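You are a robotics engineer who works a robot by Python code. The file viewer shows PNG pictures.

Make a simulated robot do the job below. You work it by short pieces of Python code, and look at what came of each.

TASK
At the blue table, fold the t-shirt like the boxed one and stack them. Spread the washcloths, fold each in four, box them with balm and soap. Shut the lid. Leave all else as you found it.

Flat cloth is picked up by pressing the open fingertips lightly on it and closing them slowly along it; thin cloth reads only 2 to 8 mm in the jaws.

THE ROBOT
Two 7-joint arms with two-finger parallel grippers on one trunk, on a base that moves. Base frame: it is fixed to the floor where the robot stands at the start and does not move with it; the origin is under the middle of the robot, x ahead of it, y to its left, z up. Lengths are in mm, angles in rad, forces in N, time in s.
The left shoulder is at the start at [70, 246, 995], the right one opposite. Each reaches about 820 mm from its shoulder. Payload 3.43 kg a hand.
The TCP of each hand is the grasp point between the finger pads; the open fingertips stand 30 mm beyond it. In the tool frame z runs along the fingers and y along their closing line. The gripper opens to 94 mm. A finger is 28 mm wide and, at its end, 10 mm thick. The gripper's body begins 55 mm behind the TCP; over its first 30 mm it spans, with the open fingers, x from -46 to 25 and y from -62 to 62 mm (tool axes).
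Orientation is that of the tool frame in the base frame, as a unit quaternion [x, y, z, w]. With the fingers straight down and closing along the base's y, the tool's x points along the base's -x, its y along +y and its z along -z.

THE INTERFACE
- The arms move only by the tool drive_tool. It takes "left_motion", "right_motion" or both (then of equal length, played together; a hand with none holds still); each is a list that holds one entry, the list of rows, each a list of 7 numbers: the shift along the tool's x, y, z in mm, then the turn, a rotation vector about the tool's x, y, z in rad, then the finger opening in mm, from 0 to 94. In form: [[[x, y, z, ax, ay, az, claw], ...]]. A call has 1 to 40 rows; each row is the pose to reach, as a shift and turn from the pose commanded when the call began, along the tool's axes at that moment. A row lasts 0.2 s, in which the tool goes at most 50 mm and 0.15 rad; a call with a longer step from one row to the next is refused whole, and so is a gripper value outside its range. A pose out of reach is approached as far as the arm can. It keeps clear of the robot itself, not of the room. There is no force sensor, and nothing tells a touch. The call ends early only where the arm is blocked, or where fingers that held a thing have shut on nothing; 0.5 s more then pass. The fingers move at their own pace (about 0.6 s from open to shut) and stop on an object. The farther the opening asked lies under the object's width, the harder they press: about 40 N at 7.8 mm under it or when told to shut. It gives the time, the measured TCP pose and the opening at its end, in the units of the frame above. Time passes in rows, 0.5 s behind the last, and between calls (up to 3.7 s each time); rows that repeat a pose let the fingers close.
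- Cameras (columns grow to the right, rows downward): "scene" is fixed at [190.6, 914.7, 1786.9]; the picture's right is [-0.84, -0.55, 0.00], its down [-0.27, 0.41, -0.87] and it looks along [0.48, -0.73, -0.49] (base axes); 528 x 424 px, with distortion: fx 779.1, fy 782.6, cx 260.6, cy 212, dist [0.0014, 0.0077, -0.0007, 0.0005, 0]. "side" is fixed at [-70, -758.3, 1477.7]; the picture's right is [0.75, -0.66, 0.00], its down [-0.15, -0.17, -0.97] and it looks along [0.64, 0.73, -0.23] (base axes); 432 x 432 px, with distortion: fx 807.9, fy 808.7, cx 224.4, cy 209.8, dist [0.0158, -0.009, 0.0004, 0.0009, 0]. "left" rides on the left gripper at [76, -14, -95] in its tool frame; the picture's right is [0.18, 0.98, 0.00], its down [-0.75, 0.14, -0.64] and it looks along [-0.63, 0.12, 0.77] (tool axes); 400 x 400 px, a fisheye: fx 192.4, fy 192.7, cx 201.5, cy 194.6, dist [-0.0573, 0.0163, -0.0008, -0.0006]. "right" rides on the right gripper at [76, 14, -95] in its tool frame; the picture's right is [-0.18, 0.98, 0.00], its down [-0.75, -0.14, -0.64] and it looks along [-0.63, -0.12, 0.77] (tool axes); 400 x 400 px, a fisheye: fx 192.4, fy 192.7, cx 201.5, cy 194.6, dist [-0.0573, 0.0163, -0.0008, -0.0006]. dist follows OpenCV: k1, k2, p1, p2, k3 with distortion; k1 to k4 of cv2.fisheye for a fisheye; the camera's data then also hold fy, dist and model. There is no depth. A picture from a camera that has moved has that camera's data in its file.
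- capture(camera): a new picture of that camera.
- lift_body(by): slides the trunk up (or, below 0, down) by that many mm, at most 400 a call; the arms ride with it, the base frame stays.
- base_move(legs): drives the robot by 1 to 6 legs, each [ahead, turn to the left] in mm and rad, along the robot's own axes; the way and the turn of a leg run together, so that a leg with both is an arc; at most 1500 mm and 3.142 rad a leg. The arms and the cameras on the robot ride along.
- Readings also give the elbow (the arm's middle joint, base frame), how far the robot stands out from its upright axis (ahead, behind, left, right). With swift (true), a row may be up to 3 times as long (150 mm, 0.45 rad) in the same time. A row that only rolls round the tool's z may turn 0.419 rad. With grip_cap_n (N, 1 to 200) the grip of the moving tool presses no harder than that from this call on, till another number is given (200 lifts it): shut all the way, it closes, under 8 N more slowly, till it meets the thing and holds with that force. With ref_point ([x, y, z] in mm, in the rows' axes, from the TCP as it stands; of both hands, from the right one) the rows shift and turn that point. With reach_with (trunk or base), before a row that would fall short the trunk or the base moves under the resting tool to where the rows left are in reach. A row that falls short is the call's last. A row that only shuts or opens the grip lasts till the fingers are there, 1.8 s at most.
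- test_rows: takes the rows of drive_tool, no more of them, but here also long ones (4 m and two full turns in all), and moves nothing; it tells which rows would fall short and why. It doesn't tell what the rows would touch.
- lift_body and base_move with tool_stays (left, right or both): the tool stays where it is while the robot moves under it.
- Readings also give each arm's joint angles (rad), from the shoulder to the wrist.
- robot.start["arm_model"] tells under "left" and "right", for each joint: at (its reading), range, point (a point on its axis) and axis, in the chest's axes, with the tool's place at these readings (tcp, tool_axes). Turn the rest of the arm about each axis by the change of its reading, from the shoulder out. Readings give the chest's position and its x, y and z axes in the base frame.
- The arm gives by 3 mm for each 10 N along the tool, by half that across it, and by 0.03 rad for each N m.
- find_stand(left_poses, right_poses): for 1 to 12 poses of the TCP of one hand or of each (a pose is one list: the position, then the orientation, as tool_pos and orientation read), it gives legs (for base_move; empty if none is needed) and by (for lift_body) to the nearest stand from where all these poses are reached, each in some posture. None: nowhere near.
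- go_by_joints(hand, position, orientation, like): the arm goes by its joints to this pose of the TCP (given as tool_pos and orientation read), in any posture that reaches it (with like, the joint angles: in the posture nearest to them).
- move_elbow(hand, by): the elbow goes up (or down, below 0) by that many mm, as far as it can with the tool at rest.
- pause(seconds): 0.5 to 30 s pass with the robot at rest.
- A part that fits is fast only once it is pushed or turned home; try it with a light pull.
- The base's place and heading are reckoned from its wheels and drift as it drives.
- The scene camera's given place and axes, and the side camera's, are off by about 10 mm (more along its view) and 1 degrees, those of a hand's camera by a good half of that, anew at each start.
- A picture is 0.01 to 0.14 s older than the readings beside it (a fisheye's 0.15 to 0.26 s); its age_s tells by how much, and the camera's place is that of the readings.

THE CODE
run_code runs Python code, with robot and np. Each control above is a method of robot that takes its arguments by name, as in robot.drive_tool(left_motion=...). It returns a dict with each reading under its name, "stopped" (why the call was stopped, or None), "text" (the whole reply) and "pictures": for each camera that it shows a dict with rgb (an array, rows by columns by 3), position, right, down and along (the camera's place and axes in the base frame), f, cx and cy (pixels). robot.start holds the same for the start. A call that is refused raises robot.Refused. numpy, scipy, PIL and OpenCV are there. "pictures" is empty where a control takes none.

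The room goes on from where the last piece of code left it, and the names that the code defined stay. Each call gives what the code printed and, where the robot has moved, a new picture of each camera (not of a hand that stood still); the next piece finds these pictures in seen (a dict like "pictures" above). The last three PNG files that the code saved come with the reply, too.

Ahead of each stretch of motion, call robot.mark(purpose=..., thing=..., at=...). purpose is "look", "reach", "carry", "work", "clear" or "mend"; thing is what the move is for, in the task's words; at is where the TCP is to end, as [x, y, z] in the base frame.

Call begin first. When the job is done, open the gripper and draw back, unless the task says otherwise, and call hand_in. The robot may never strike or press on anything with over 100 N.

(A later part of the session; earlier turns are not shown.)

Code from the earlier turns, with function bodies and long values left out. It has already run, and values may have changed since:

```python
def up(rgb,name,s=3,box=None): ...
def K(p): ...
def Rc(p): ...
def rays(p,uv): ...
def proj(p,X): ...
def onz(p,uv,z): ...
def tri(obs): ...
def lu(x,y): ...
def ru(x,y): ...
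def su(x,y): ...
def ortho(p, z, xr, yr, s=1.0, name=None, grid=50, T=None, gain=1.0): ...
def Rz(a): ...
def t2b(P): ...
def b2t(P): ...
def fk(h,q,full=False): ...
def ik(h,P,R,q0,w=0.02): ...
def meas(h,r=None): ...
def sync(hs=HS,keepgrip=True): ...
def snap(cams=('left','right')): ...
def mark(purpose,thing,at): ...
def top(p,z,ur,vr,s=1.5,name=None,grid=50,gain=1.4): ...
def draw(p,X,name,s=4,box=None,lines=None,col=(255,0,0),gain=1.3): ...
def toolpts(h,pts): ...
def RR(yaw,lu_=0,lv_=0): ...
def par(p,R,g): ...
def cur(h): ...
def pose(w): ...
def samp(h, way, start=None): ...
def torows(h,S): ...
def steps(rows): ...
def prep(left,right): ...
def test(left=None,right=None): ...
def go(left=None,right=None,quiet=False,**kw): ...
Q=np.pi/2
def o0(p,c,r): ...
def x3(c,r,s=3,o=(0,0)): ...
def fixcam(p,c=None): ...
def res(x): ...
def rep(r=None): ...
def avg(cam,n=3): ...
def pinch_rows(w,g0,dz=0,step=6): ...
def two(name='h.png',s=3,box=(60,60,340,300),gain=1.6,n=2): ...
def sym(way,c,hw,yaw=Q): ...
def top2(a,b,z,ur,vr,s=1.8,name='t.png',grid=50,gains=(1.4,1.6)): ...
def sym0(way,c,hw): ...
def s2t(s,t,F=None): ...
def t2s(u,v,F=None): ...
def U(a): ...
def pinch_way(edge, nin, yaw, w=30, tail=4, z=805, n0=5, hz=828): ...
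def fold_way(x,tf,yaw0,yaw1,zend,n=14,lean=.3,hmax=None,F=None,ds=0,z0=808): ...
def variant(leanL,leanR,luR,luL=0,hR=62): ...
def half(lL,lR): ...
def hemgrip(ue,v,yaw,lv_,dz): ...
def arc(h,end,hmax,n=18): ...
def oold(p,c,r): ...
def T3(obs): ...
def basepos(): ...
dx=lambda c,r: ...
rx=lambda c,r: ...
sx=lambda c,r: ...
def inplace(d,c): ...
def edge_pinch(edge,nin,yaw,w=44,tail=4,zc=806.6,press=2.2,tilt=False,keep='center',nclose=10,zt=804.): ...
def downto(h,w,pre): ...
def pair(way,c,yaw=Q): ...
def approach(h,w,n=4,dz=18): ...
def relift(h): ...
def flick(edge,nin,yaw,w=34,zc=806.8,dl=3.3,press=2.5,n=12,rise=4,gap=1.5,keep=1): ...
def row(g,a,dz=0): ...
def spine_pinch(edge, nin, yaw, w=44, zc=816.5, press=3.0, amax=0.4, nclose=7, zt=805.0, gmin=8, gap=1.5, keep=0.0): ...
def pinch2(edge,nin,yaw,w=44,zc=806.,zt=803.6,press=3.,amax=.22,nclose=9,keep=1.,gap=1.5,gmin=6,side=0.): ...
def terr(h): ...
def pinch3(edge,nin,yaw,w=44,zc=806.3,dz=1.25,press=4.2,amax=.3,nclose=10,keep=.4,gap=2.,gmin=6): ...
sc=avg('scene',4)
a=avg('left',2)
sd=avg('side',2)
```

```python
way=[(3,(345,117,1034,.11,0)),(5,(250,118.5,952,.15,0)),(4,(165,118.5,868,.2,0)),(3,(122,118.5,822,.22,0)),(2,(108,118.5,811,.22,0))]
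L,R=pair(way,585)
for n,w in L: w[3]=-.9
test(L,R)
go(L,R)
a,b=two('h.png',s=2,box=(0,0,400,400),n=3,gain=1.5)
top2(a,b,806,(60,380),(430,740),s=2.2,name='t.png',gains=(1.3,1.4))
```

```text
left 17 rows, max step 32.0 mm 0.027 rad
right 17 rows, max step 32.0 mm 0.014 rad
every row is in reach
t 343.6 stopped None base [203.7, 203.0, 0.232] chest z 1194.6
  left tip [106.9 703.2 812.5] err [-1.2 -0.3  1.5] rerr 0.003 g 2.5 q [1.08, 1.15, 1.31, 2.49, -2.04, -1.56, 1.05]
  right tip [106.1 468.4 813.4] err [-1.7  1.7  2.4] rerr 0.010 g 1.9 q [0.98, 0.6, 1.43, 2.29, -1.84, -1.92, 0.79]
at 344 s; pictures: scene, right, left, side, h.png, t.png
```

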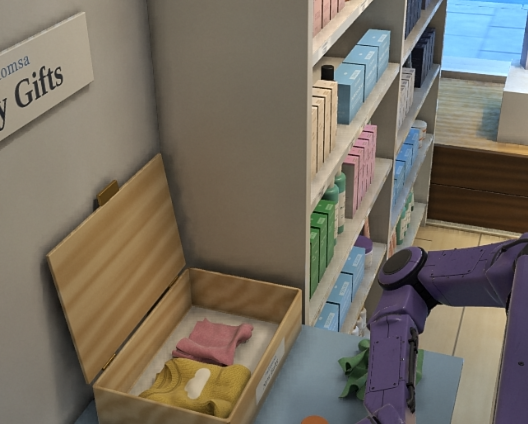

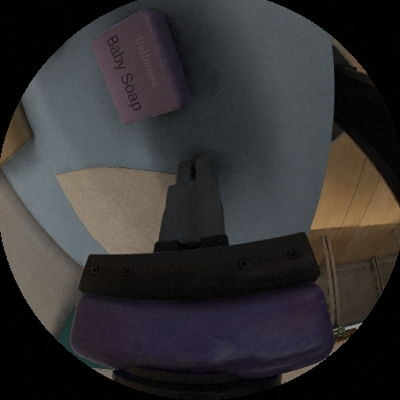

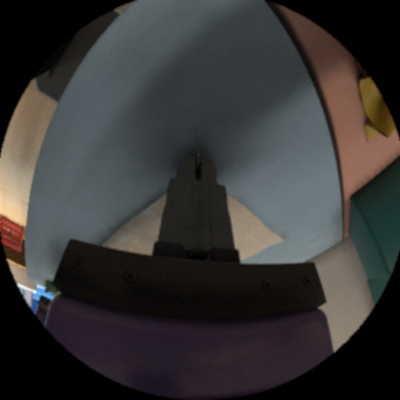

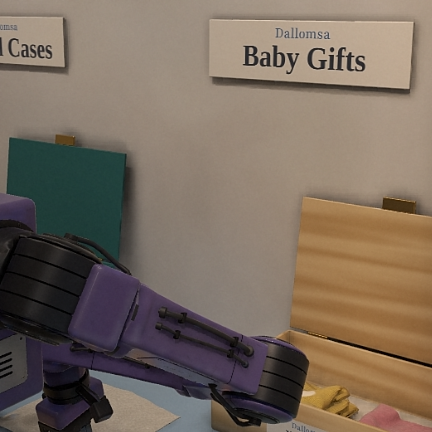

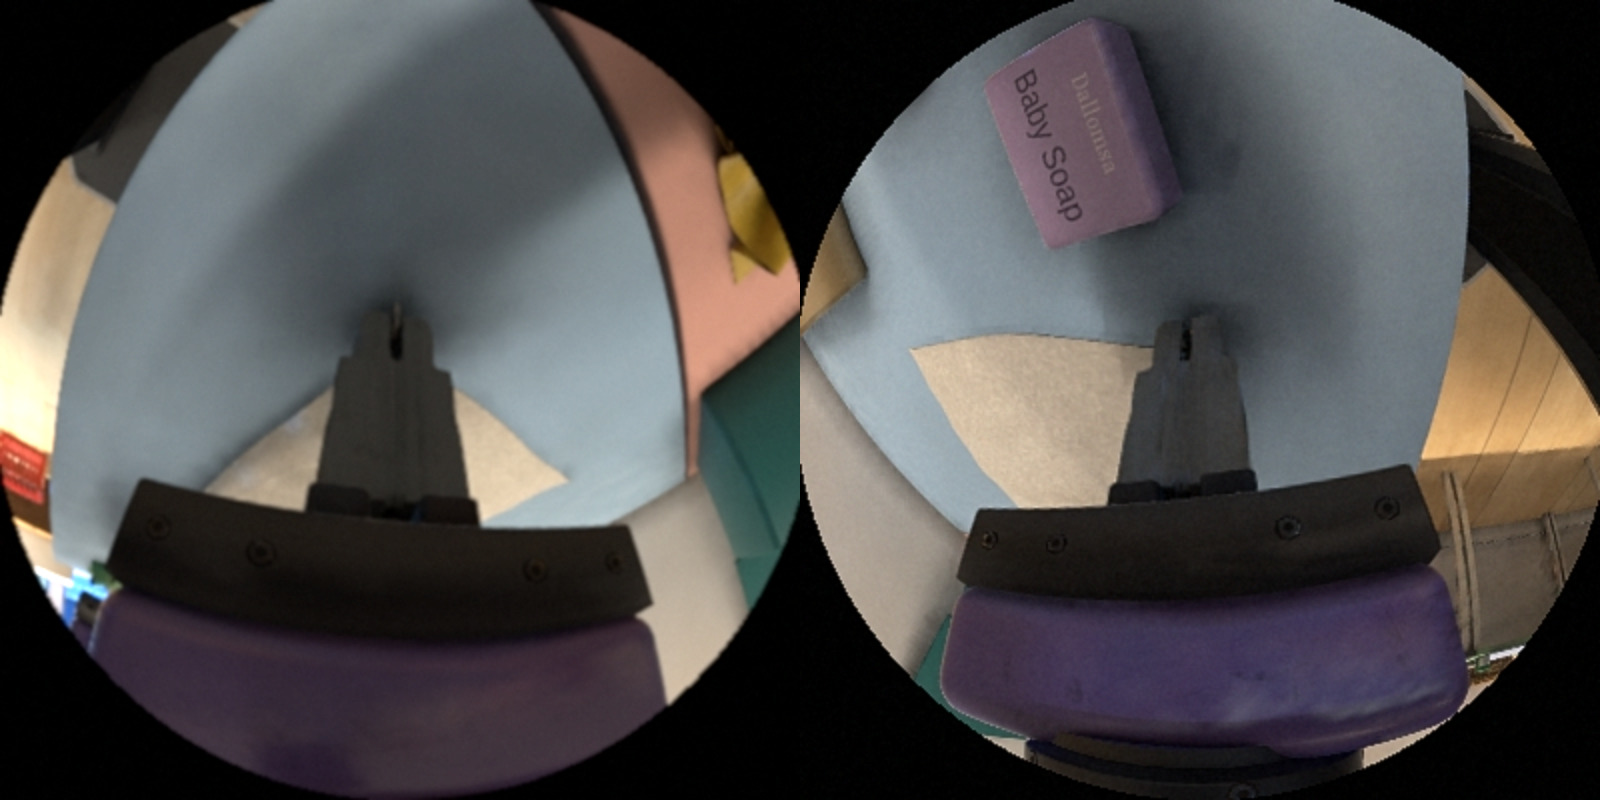

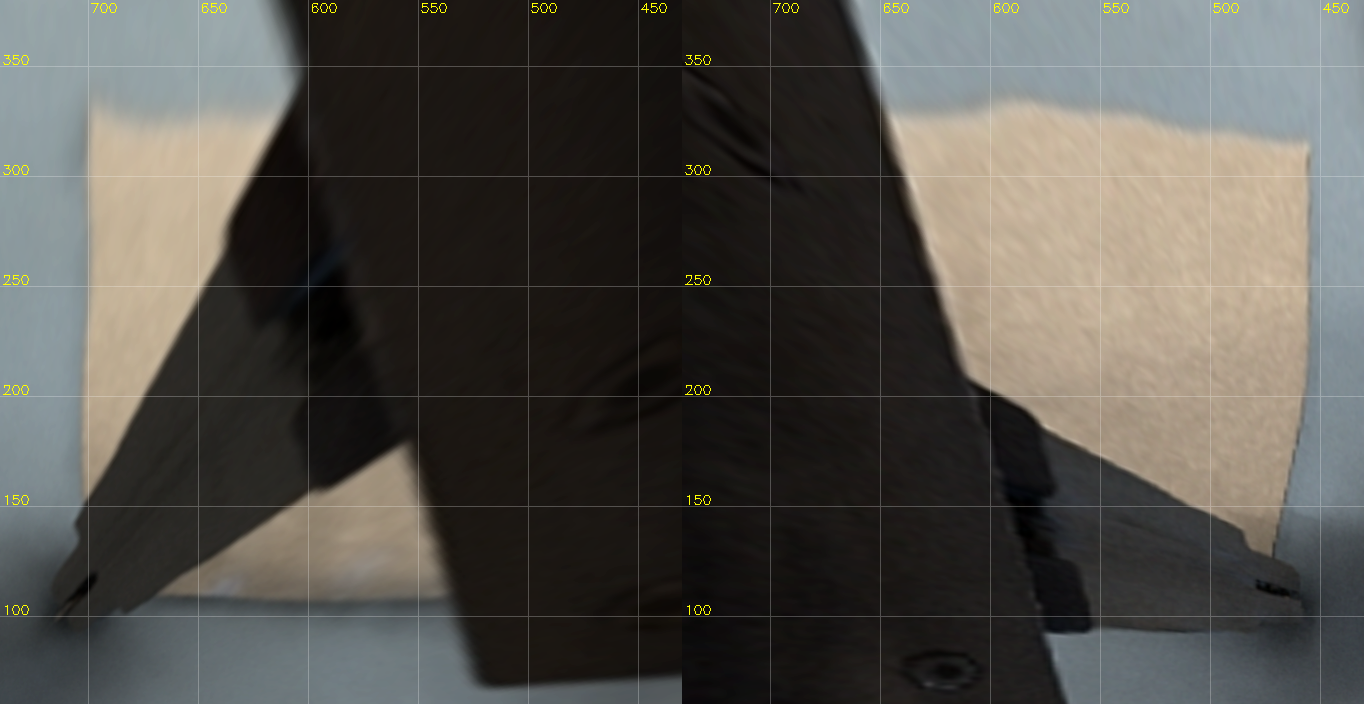

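```python
L=[(2,[107,704,811,-.9,.22,0,16]),(3,[104,707,822,-.95,.22,0,24]),(7,[122,692,842,-Q+.05,.16,0,44])]
R=[(2,[102,469,808.5,Q,.12,0,14]),(4,[68,469,808.0,Q,.1,0,16]),(2,[66,469,824,Q,.1,0,26]),(4,[102,472,842,Q,.08,0,44])]
test(L,R)
mark('clear','cream washcloth',[112,585,867])
go(L,R)
a,b=two('h.png',s=2,box=(0,0,400,400),n=3,gain=1.5)
top2(a,b,806,(50,380),(430,740),s=2.2,name='t.png',gains=(1.3,1.4))
```

```text
left 12 rows, max step 6.3 mm 0.116 rad
right 12 rows, max step 13.9 mm 0.053 rad
left hand would fall short: row 5, 6, 7 (row 5: joint 4 at its end (1 is at the shoulder); short by 4.0 mm and 0.017 rad; another posture of the arm reaches the last pose; with reach_with the robot looks for a place from which the rows are in reach)
clock: 345.0
left_tool_pos: [444.7, 452.8, 843.1]
left_orientation: [0.349, 0.931, 0.061, 0.09]
left_gripper_width: 23.6
left_joint angles: [1.1, 1.173, 1.312, 2.512, -2.014, -1.573, 1.016]
left_elbow: [271.0, 736.0, 1124.0]
left hand out of reach, approached as far as the arm can: row 5 (row 5: joint 4 at its end (1 is at the shoulder); short by 4.0 mm and 0.017 rad)
right_tool_pos: [466.4, 214.8, 835.9]
right_orientation: [0.778, -0.627, 0.029, -0.04]
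right_gripper_width: 13.9
right_joint angles: [0.974, 0.592, 1.426, 2.306, -1.737, -1.923, 0.822]
right_elbow: [562.0, -105.0, 1046.0]
left joints allow a turn about the tool's z of: [5.411, -1.92]
right joints allow a turn about the tool's z of: [2.269, -3.84]
trunk travel left (down, up): [-775.0, 65.0]
robot x, y, heading: [203.7, 203.0, 0.232]
stands out: [350.0, 270.0, 570.0, 450.0]
chest position: [201.6, 203.8, 1193.8]
chest axes: [[0.9733, 0.2294, 0.0], [-0.2294, 0.9733, -0.0001], [0.0, 0.0001, 1.0]]
t 345.0 stopped None base [203.7, 203.0, 0.232] chest z 1193.8
  left tip [104.8 707.3 818.7] err [-18.6  15.2 -23.6] rerr 0.590 g 23.6 q [1.1, 1.17, 1.31, 2.51, -2.01, -1.57, 1.02]
  right tip [ 72.1 470.1 811. ] err [-30.3  -2.  -31. ] rerr 0.019 g 13.9 q [0.97, 0.59, 1.43, 2.31, -1.74, -1.92, 0.82]
at 345 s; pictures: scene, right, left, side, h.png, t.png
```

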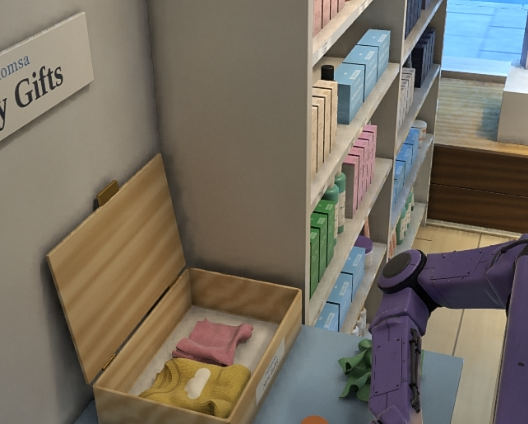

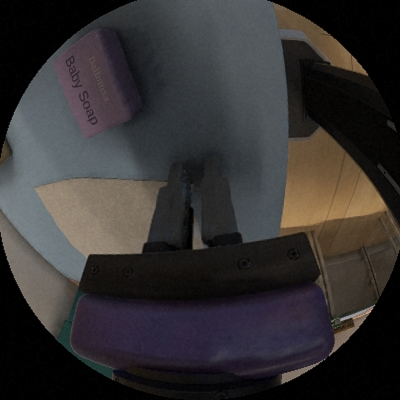

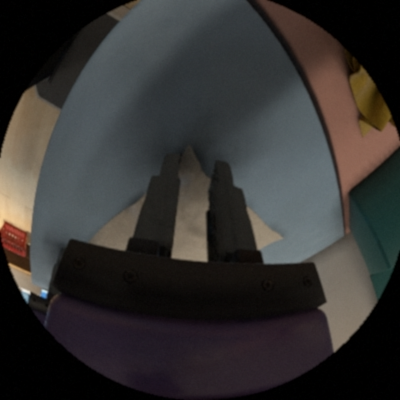

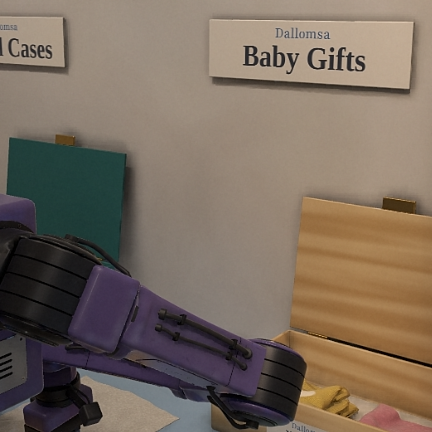

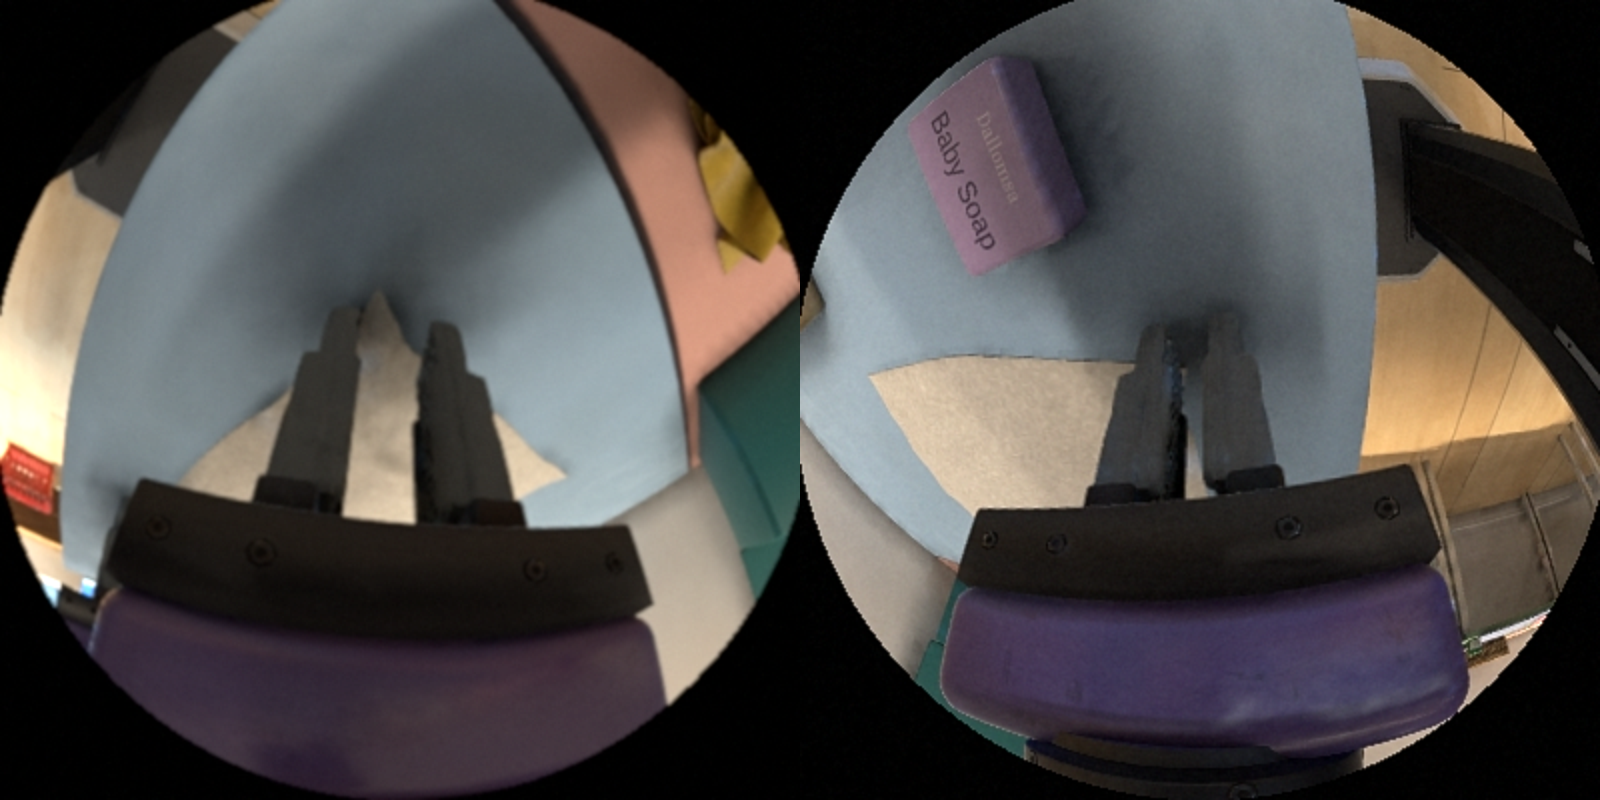

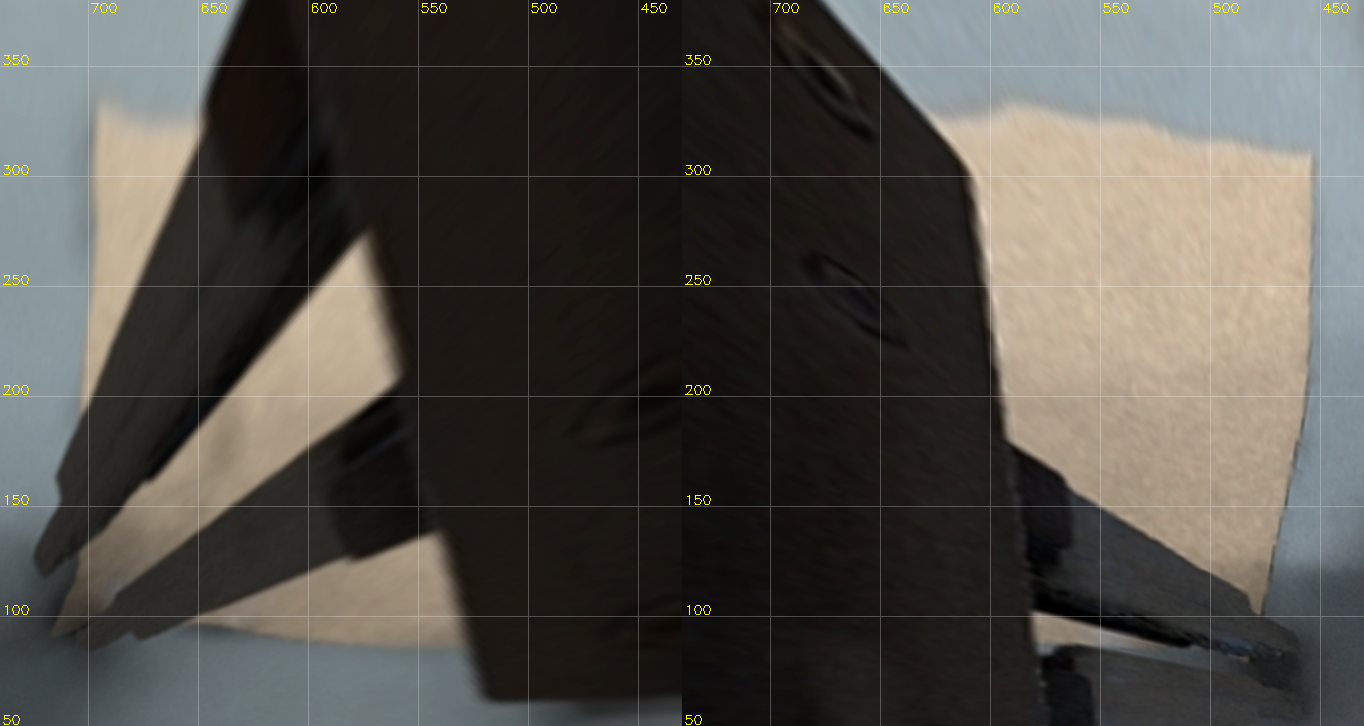

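```python
def ok(left=None,right=None):
    S,n=prep(left,right); k=int(np.ceil(n/40)); idx=list(range(n-1,-1,-k))[::-1]
    r=robot.test_rows(**{h+'_motion':[torows(h,S[h][idx])] for h in S})
    good='every row is in reach' in r['text']
    for h in S:
        a_,b_=steps(torows(h,S[h]))
        if a_>50 or b_>.15: print(h,'step',a_,b_); good=False
    if not good: print(r['text'])
    return good
def tgo(left=None,right=None,**kw):
    return ok(left,right) and go(left,right,**kw)
L=[(3,[114,703,836,-1.02,.16,0,30]),(6,[122,694,845,-Q,.08,0,44])]
R=[(3,[70,470,830,Q,.1,0,24]),(6,[100,482,845,Q,.05,0,44])]
if tgo(L,R):
    a,b=two('h.png',s=2,box=(0,0,400,400),n=3,gain=1.5)
    top2(a,b,806,(50,380),(430,740),s=2.2,name='t.png',gains=(1.3,1.4))
```

```text
t 348.2 stopped None base [203.7, 203.0, 0.232] chest z 1193.9
  left tip [122.1 693.9 844.8] err [-0.1 -0.1 -0.2] rerr 0.007 g 43.2 q [1.24, 1.09, 1.37, 2.44, -1.65, -1.62, 0.32]
  right tip [100.4 481.6 844.1] err [ 0.3 -0.3 -0.9] rerr 0.005 g 45.1 q [1.07, 0.55, 1.51, 2.25, -1.51, -1.96, 0.79]
at 348 s; pictures: scene, right, left, side, h.png, t.png
```

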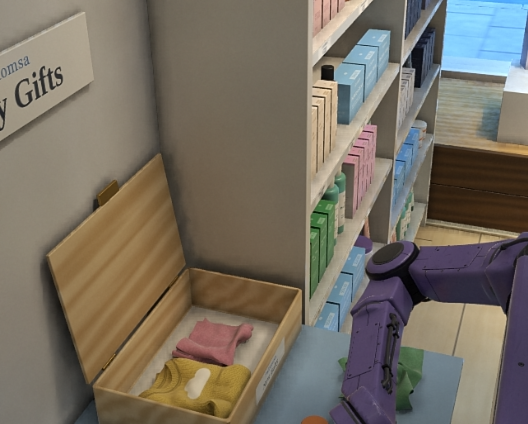

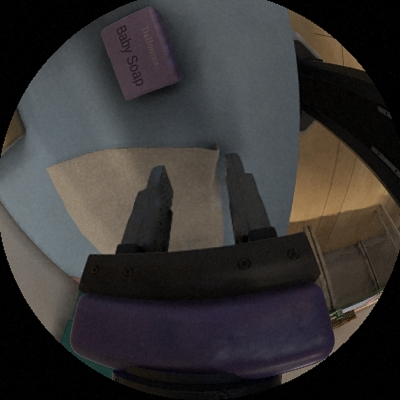

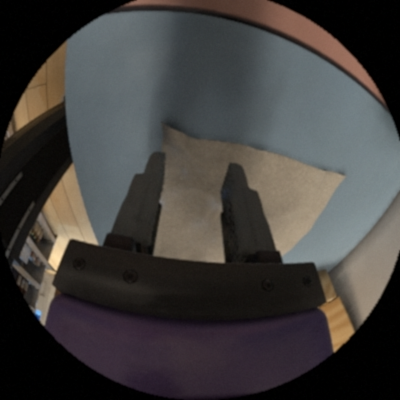

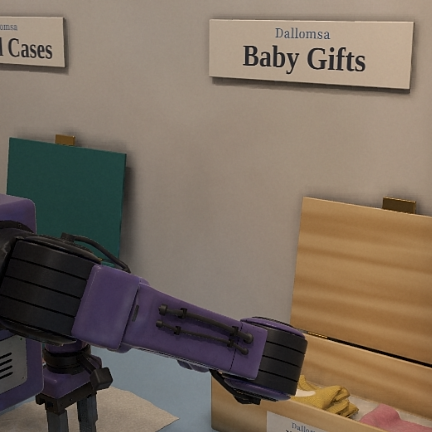

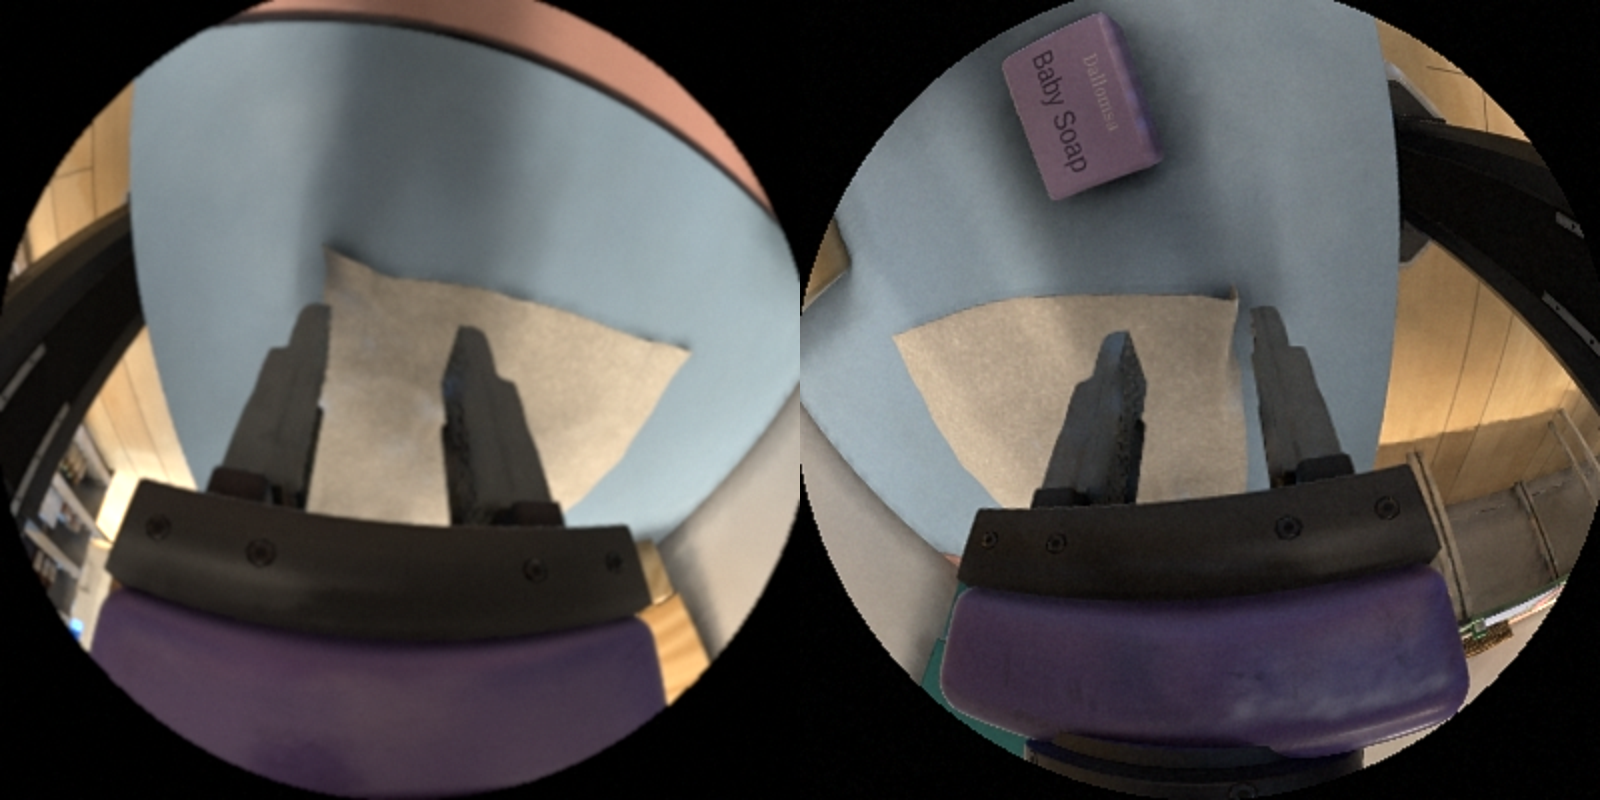

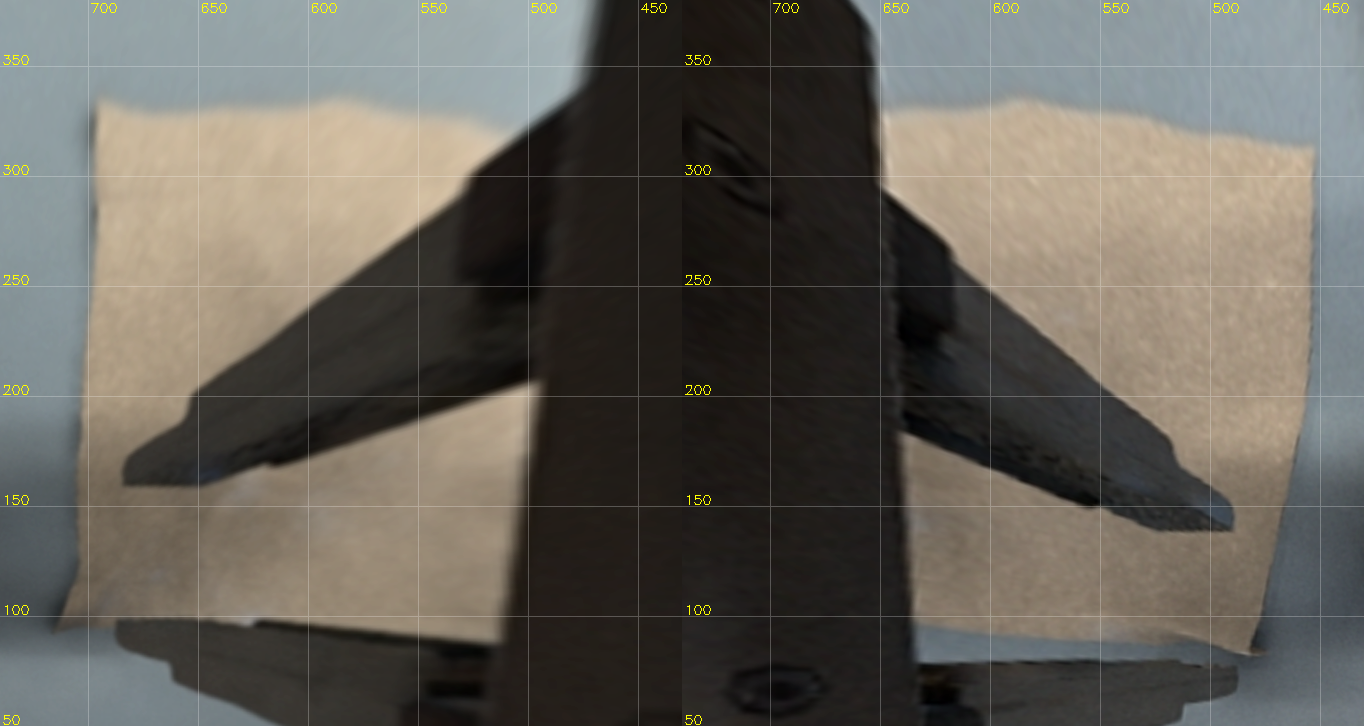

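```python
print(terr('left'),terr('right'))
PL=pinch3((95.5,694),U(-.02),-Q-.02,w=42,press=2.8,nclose=10,dz=1.05)
PR=pinch3((84,494),U(-.15),Q-.15,w=32,press=2.2,nclose=10,dz=1.05)
def down(h,P,n=3,dz=12):
    w=P[0].copy(); w[2]+=dz; return samp(h,[(n,w),(3,P[0])])
mark('reach','cream washcloth',[108,593,830])
if tgo(down('left',PL),down('right',PR)):
    print(terr('left'),terr('right'))
    a,b=two('h.png',s=4,box=(110,110,300,240),n=2,gain=1.8)
```

```text
[844.8  -0.2  -5.3  -0.5  -4.2] [844.1  -0.9   2.2   4.2  -1.5]
t 349.9 stopped None base [203.7, 203.0, 0.232] chest z 1194.9
  left tip [114.5 692.8 805.7] err [-0.2 -0.8  2.6] rerr 0.008 g 40.2 q [1.15, 1.05, 1.35, 2.34, -1.71, -1.56, 0.25]
  right tip [ 97.5 491.2 805.8] err [-0.4 -0.6  2.1] rerr 0.009 g 31.9 q [0.99, 0.51, 1.48, 2.15, -1.62, -1.9, 0.87]
[805.7   2.7  -7.4   0.1  -1.4] [805.8   2.1   4.8   3.8  -6.6]
at 350 s; pictures: scene, right, left, side, h.png
```

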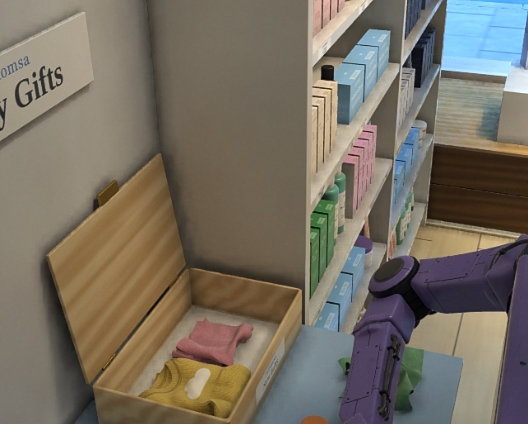

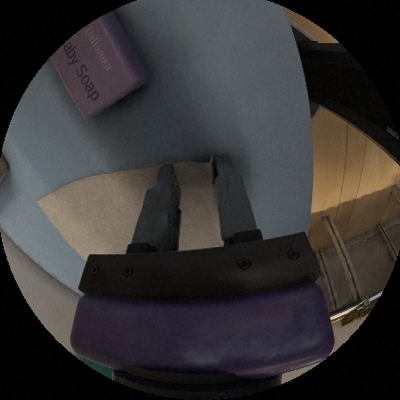

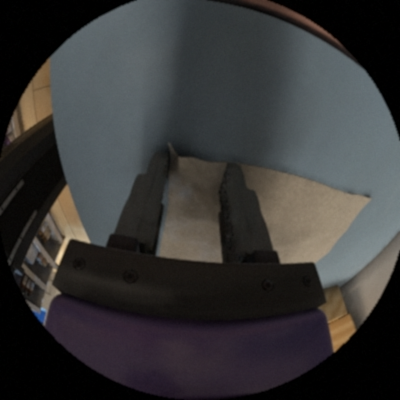

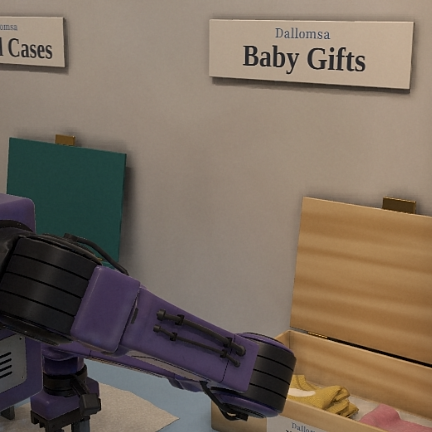

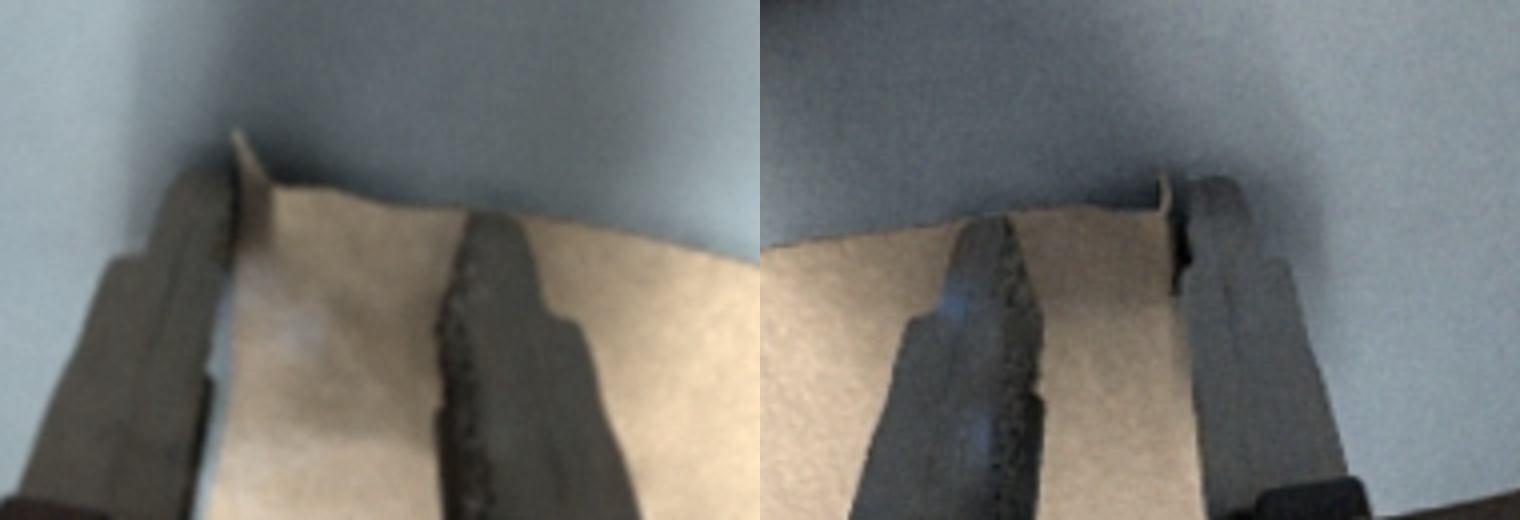

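```python
if tgo(PL,PR):
    a,b=two('h.png',s=4,box=(110,110,300,240),n=3,gain=1.8)
    top2(a,b,806,(50,380),(430,740),s=2.2,name='t.png',gains=(1.3,1.4))
```

```text
t 357.7 stopped None base [203.7, 203.0, 0.232] chest z 1194.7
  left tip [120.4 692.8 806.1] err [-1.4 -0.7  2.6] rerr 0.002 g 4.3 q [1.15, 1.06, 1.34, 2.35, -1.78, -1.55, 0.27]
  right tip [102.  490.5 806. ] err [-0.9 -0.5  1.9] rerr 0.004 g 8.2 q [1.0, 0.51, 1.47, 2.16, -1.66, -1.9, 0.89]
at 358 s; pictures: scene, right, left, side, h.png, t.png
```

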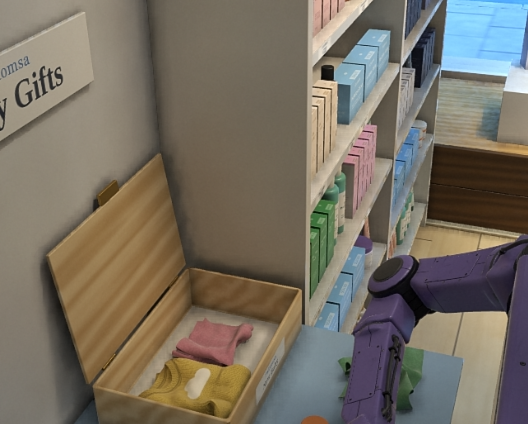

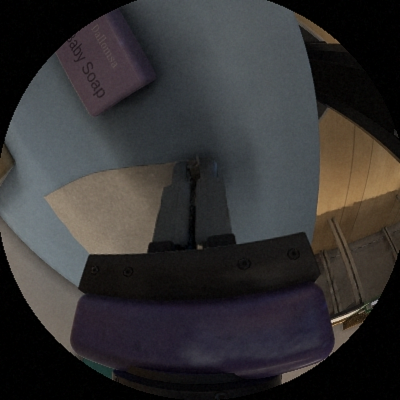

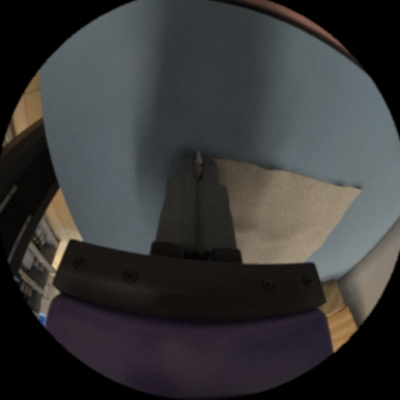

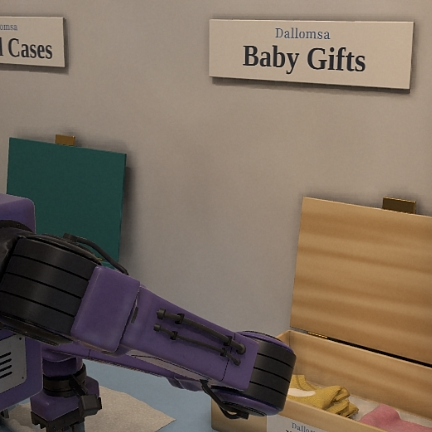

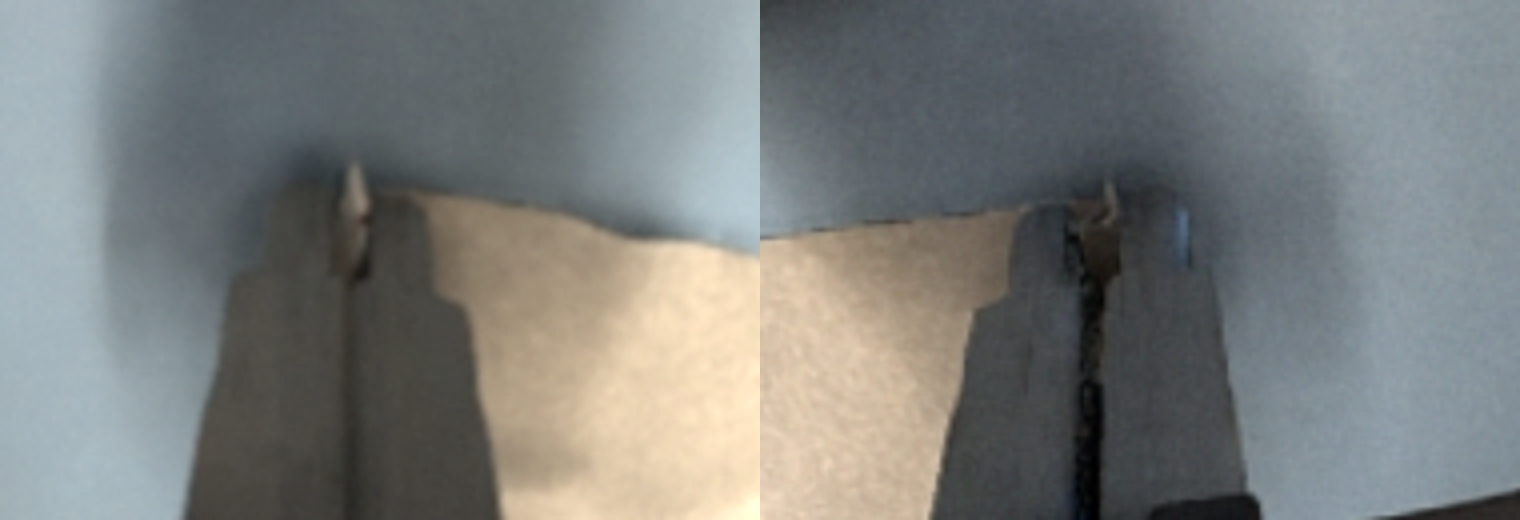

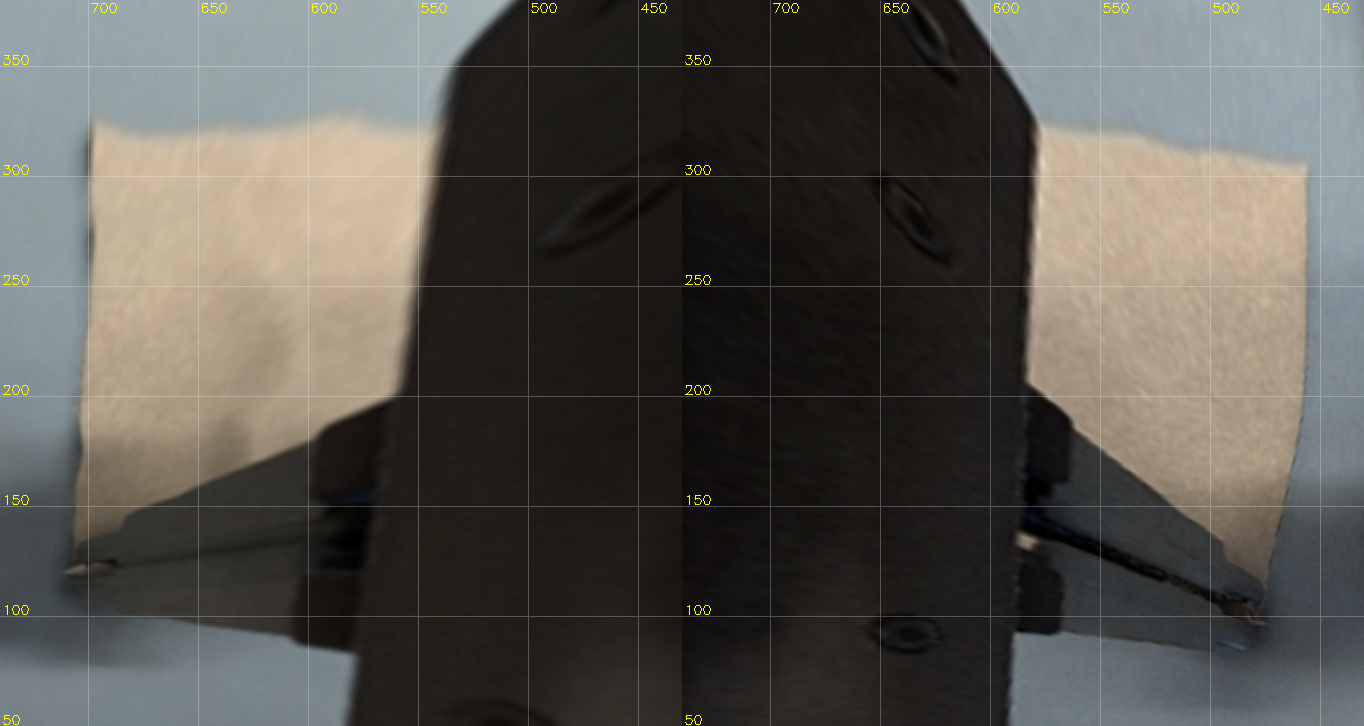

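```python
AL=arc('left',[285,681,812.5,-Q-.09,.04,0,0],62,16); AR=arc('right',[272,475,813,Q-.03,.04,0,0],62,16)
mark('work','cream washcloth',[280,578,837])
if tgo(AL,AR):
    a,b=two('h.png',s=4,box=(110,110,300,240),n=3,gain=1.8)
    top2(a,b,808,(150,380),(430,740),s=2.2,name='t.png',gains=(1.3,1.4))
```

```text
t 361.4 stopped None base [203.7, 203.0, 0.232] chest z 1194.5
  left tip [285.4 681.  813. ] err [0.2 0.1 0.5] rerr 0.008 g 2.5 q [1.24, 0.76, 1.5, 1.78, -1.46, -1.55, -0.15]
  right tip [272.3 474.7 812.3] err [ 0.3 -0.1 -0.7] rerr 0.009 g 8.1 q [1.04, 0.45, 1.7, 1.67, -1.52, -1.82, 0.25]
at 361 s; pictures: scene, right, left, side, h.png, t.png
```

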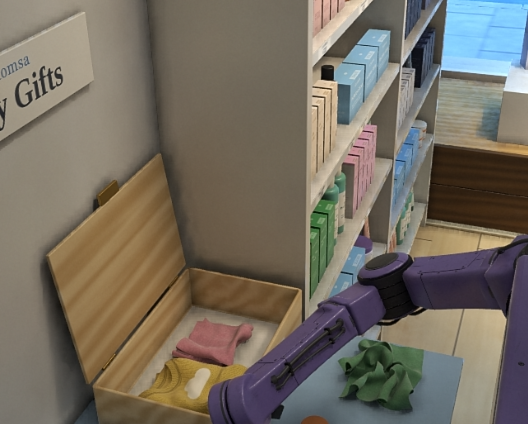

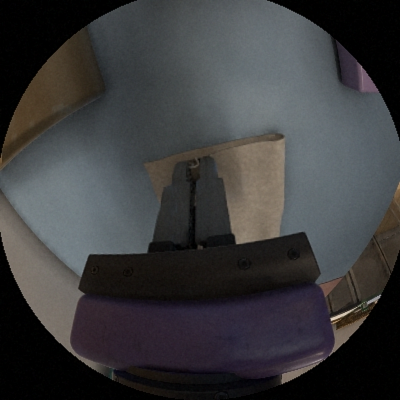

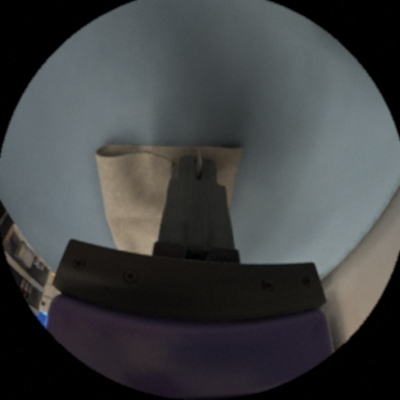

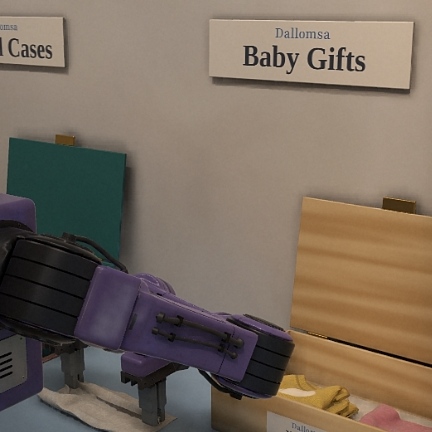

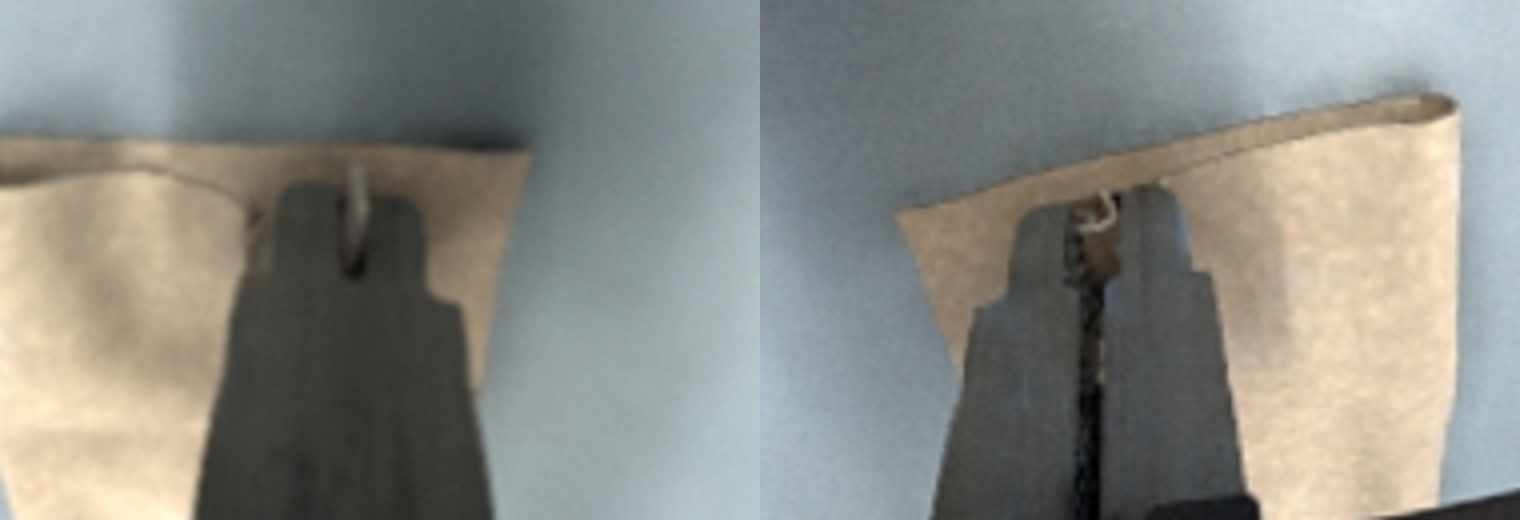

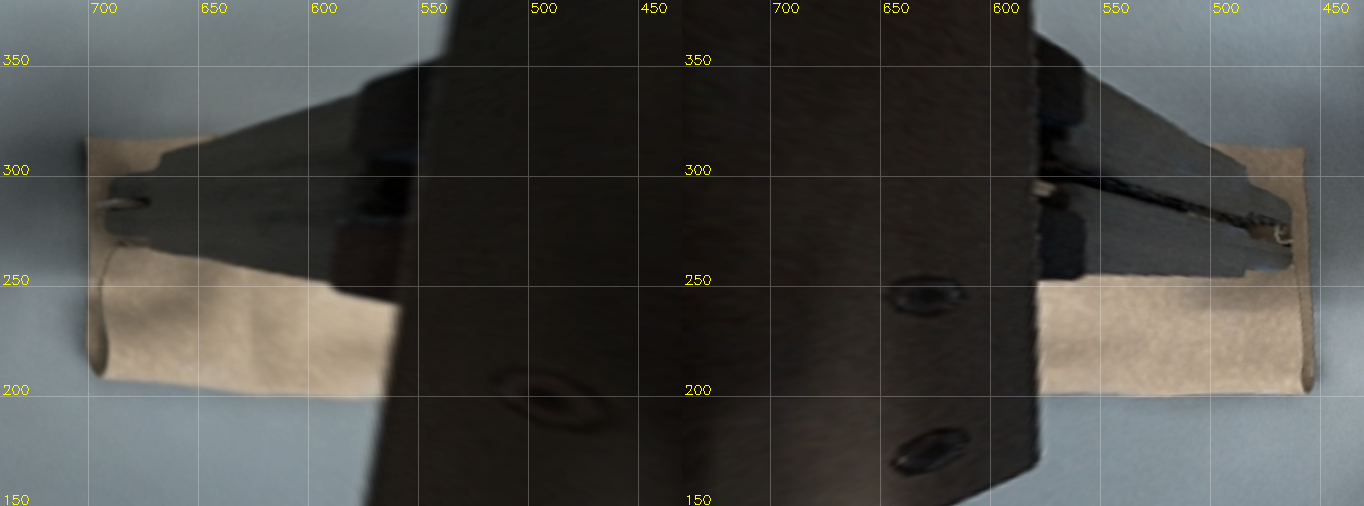

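```python
L=[(2,[291,682,811.8,-Q-.09,.05,0,14]),(6,[335,683,811.6,-Q-.09,.05,0,16]),(3,[340,686,845,-Q-.05,.04,0,26])]
R=[(2,[277,474,812.6,Q-.03,.05,0,18]),(6,[326,473,812.4,Q-.03,.05,0,18]),(3,[330,474,845,Q-.03,.04,0,26])]
mark('work','cream washcloth',[335,578,870])
if tgo(L,R):
    a,b=two('h.png',s=4,box=(100,90,320,250),n=3,gain=1.7)
    top2(a,b,808,(150,380),(430,740),s=2.2,name='t.png',gains=(1.3,1.4))
```

```text
t 364.4 stopped None base [203.7, 203.0, 0.232] chest z 1193.9
  left tip [340.1 686.  845.1] err [0.  0.1 0.1] rerr 0.005 g 26.6 q [1.32, 0.68, 1.53, 1.58, -1.33, -1.61, -0.22]
  right tip [330.1 473.1 844.2] err [-0.  -0.8 -0.8] rerr 0.006 g 27.1 q [1.12, 0.38, 1.76, 1.48, -1.44, -1.86, 0.13]
at 364 s; pictures: scene, right, left, side, h.png, t.png
```

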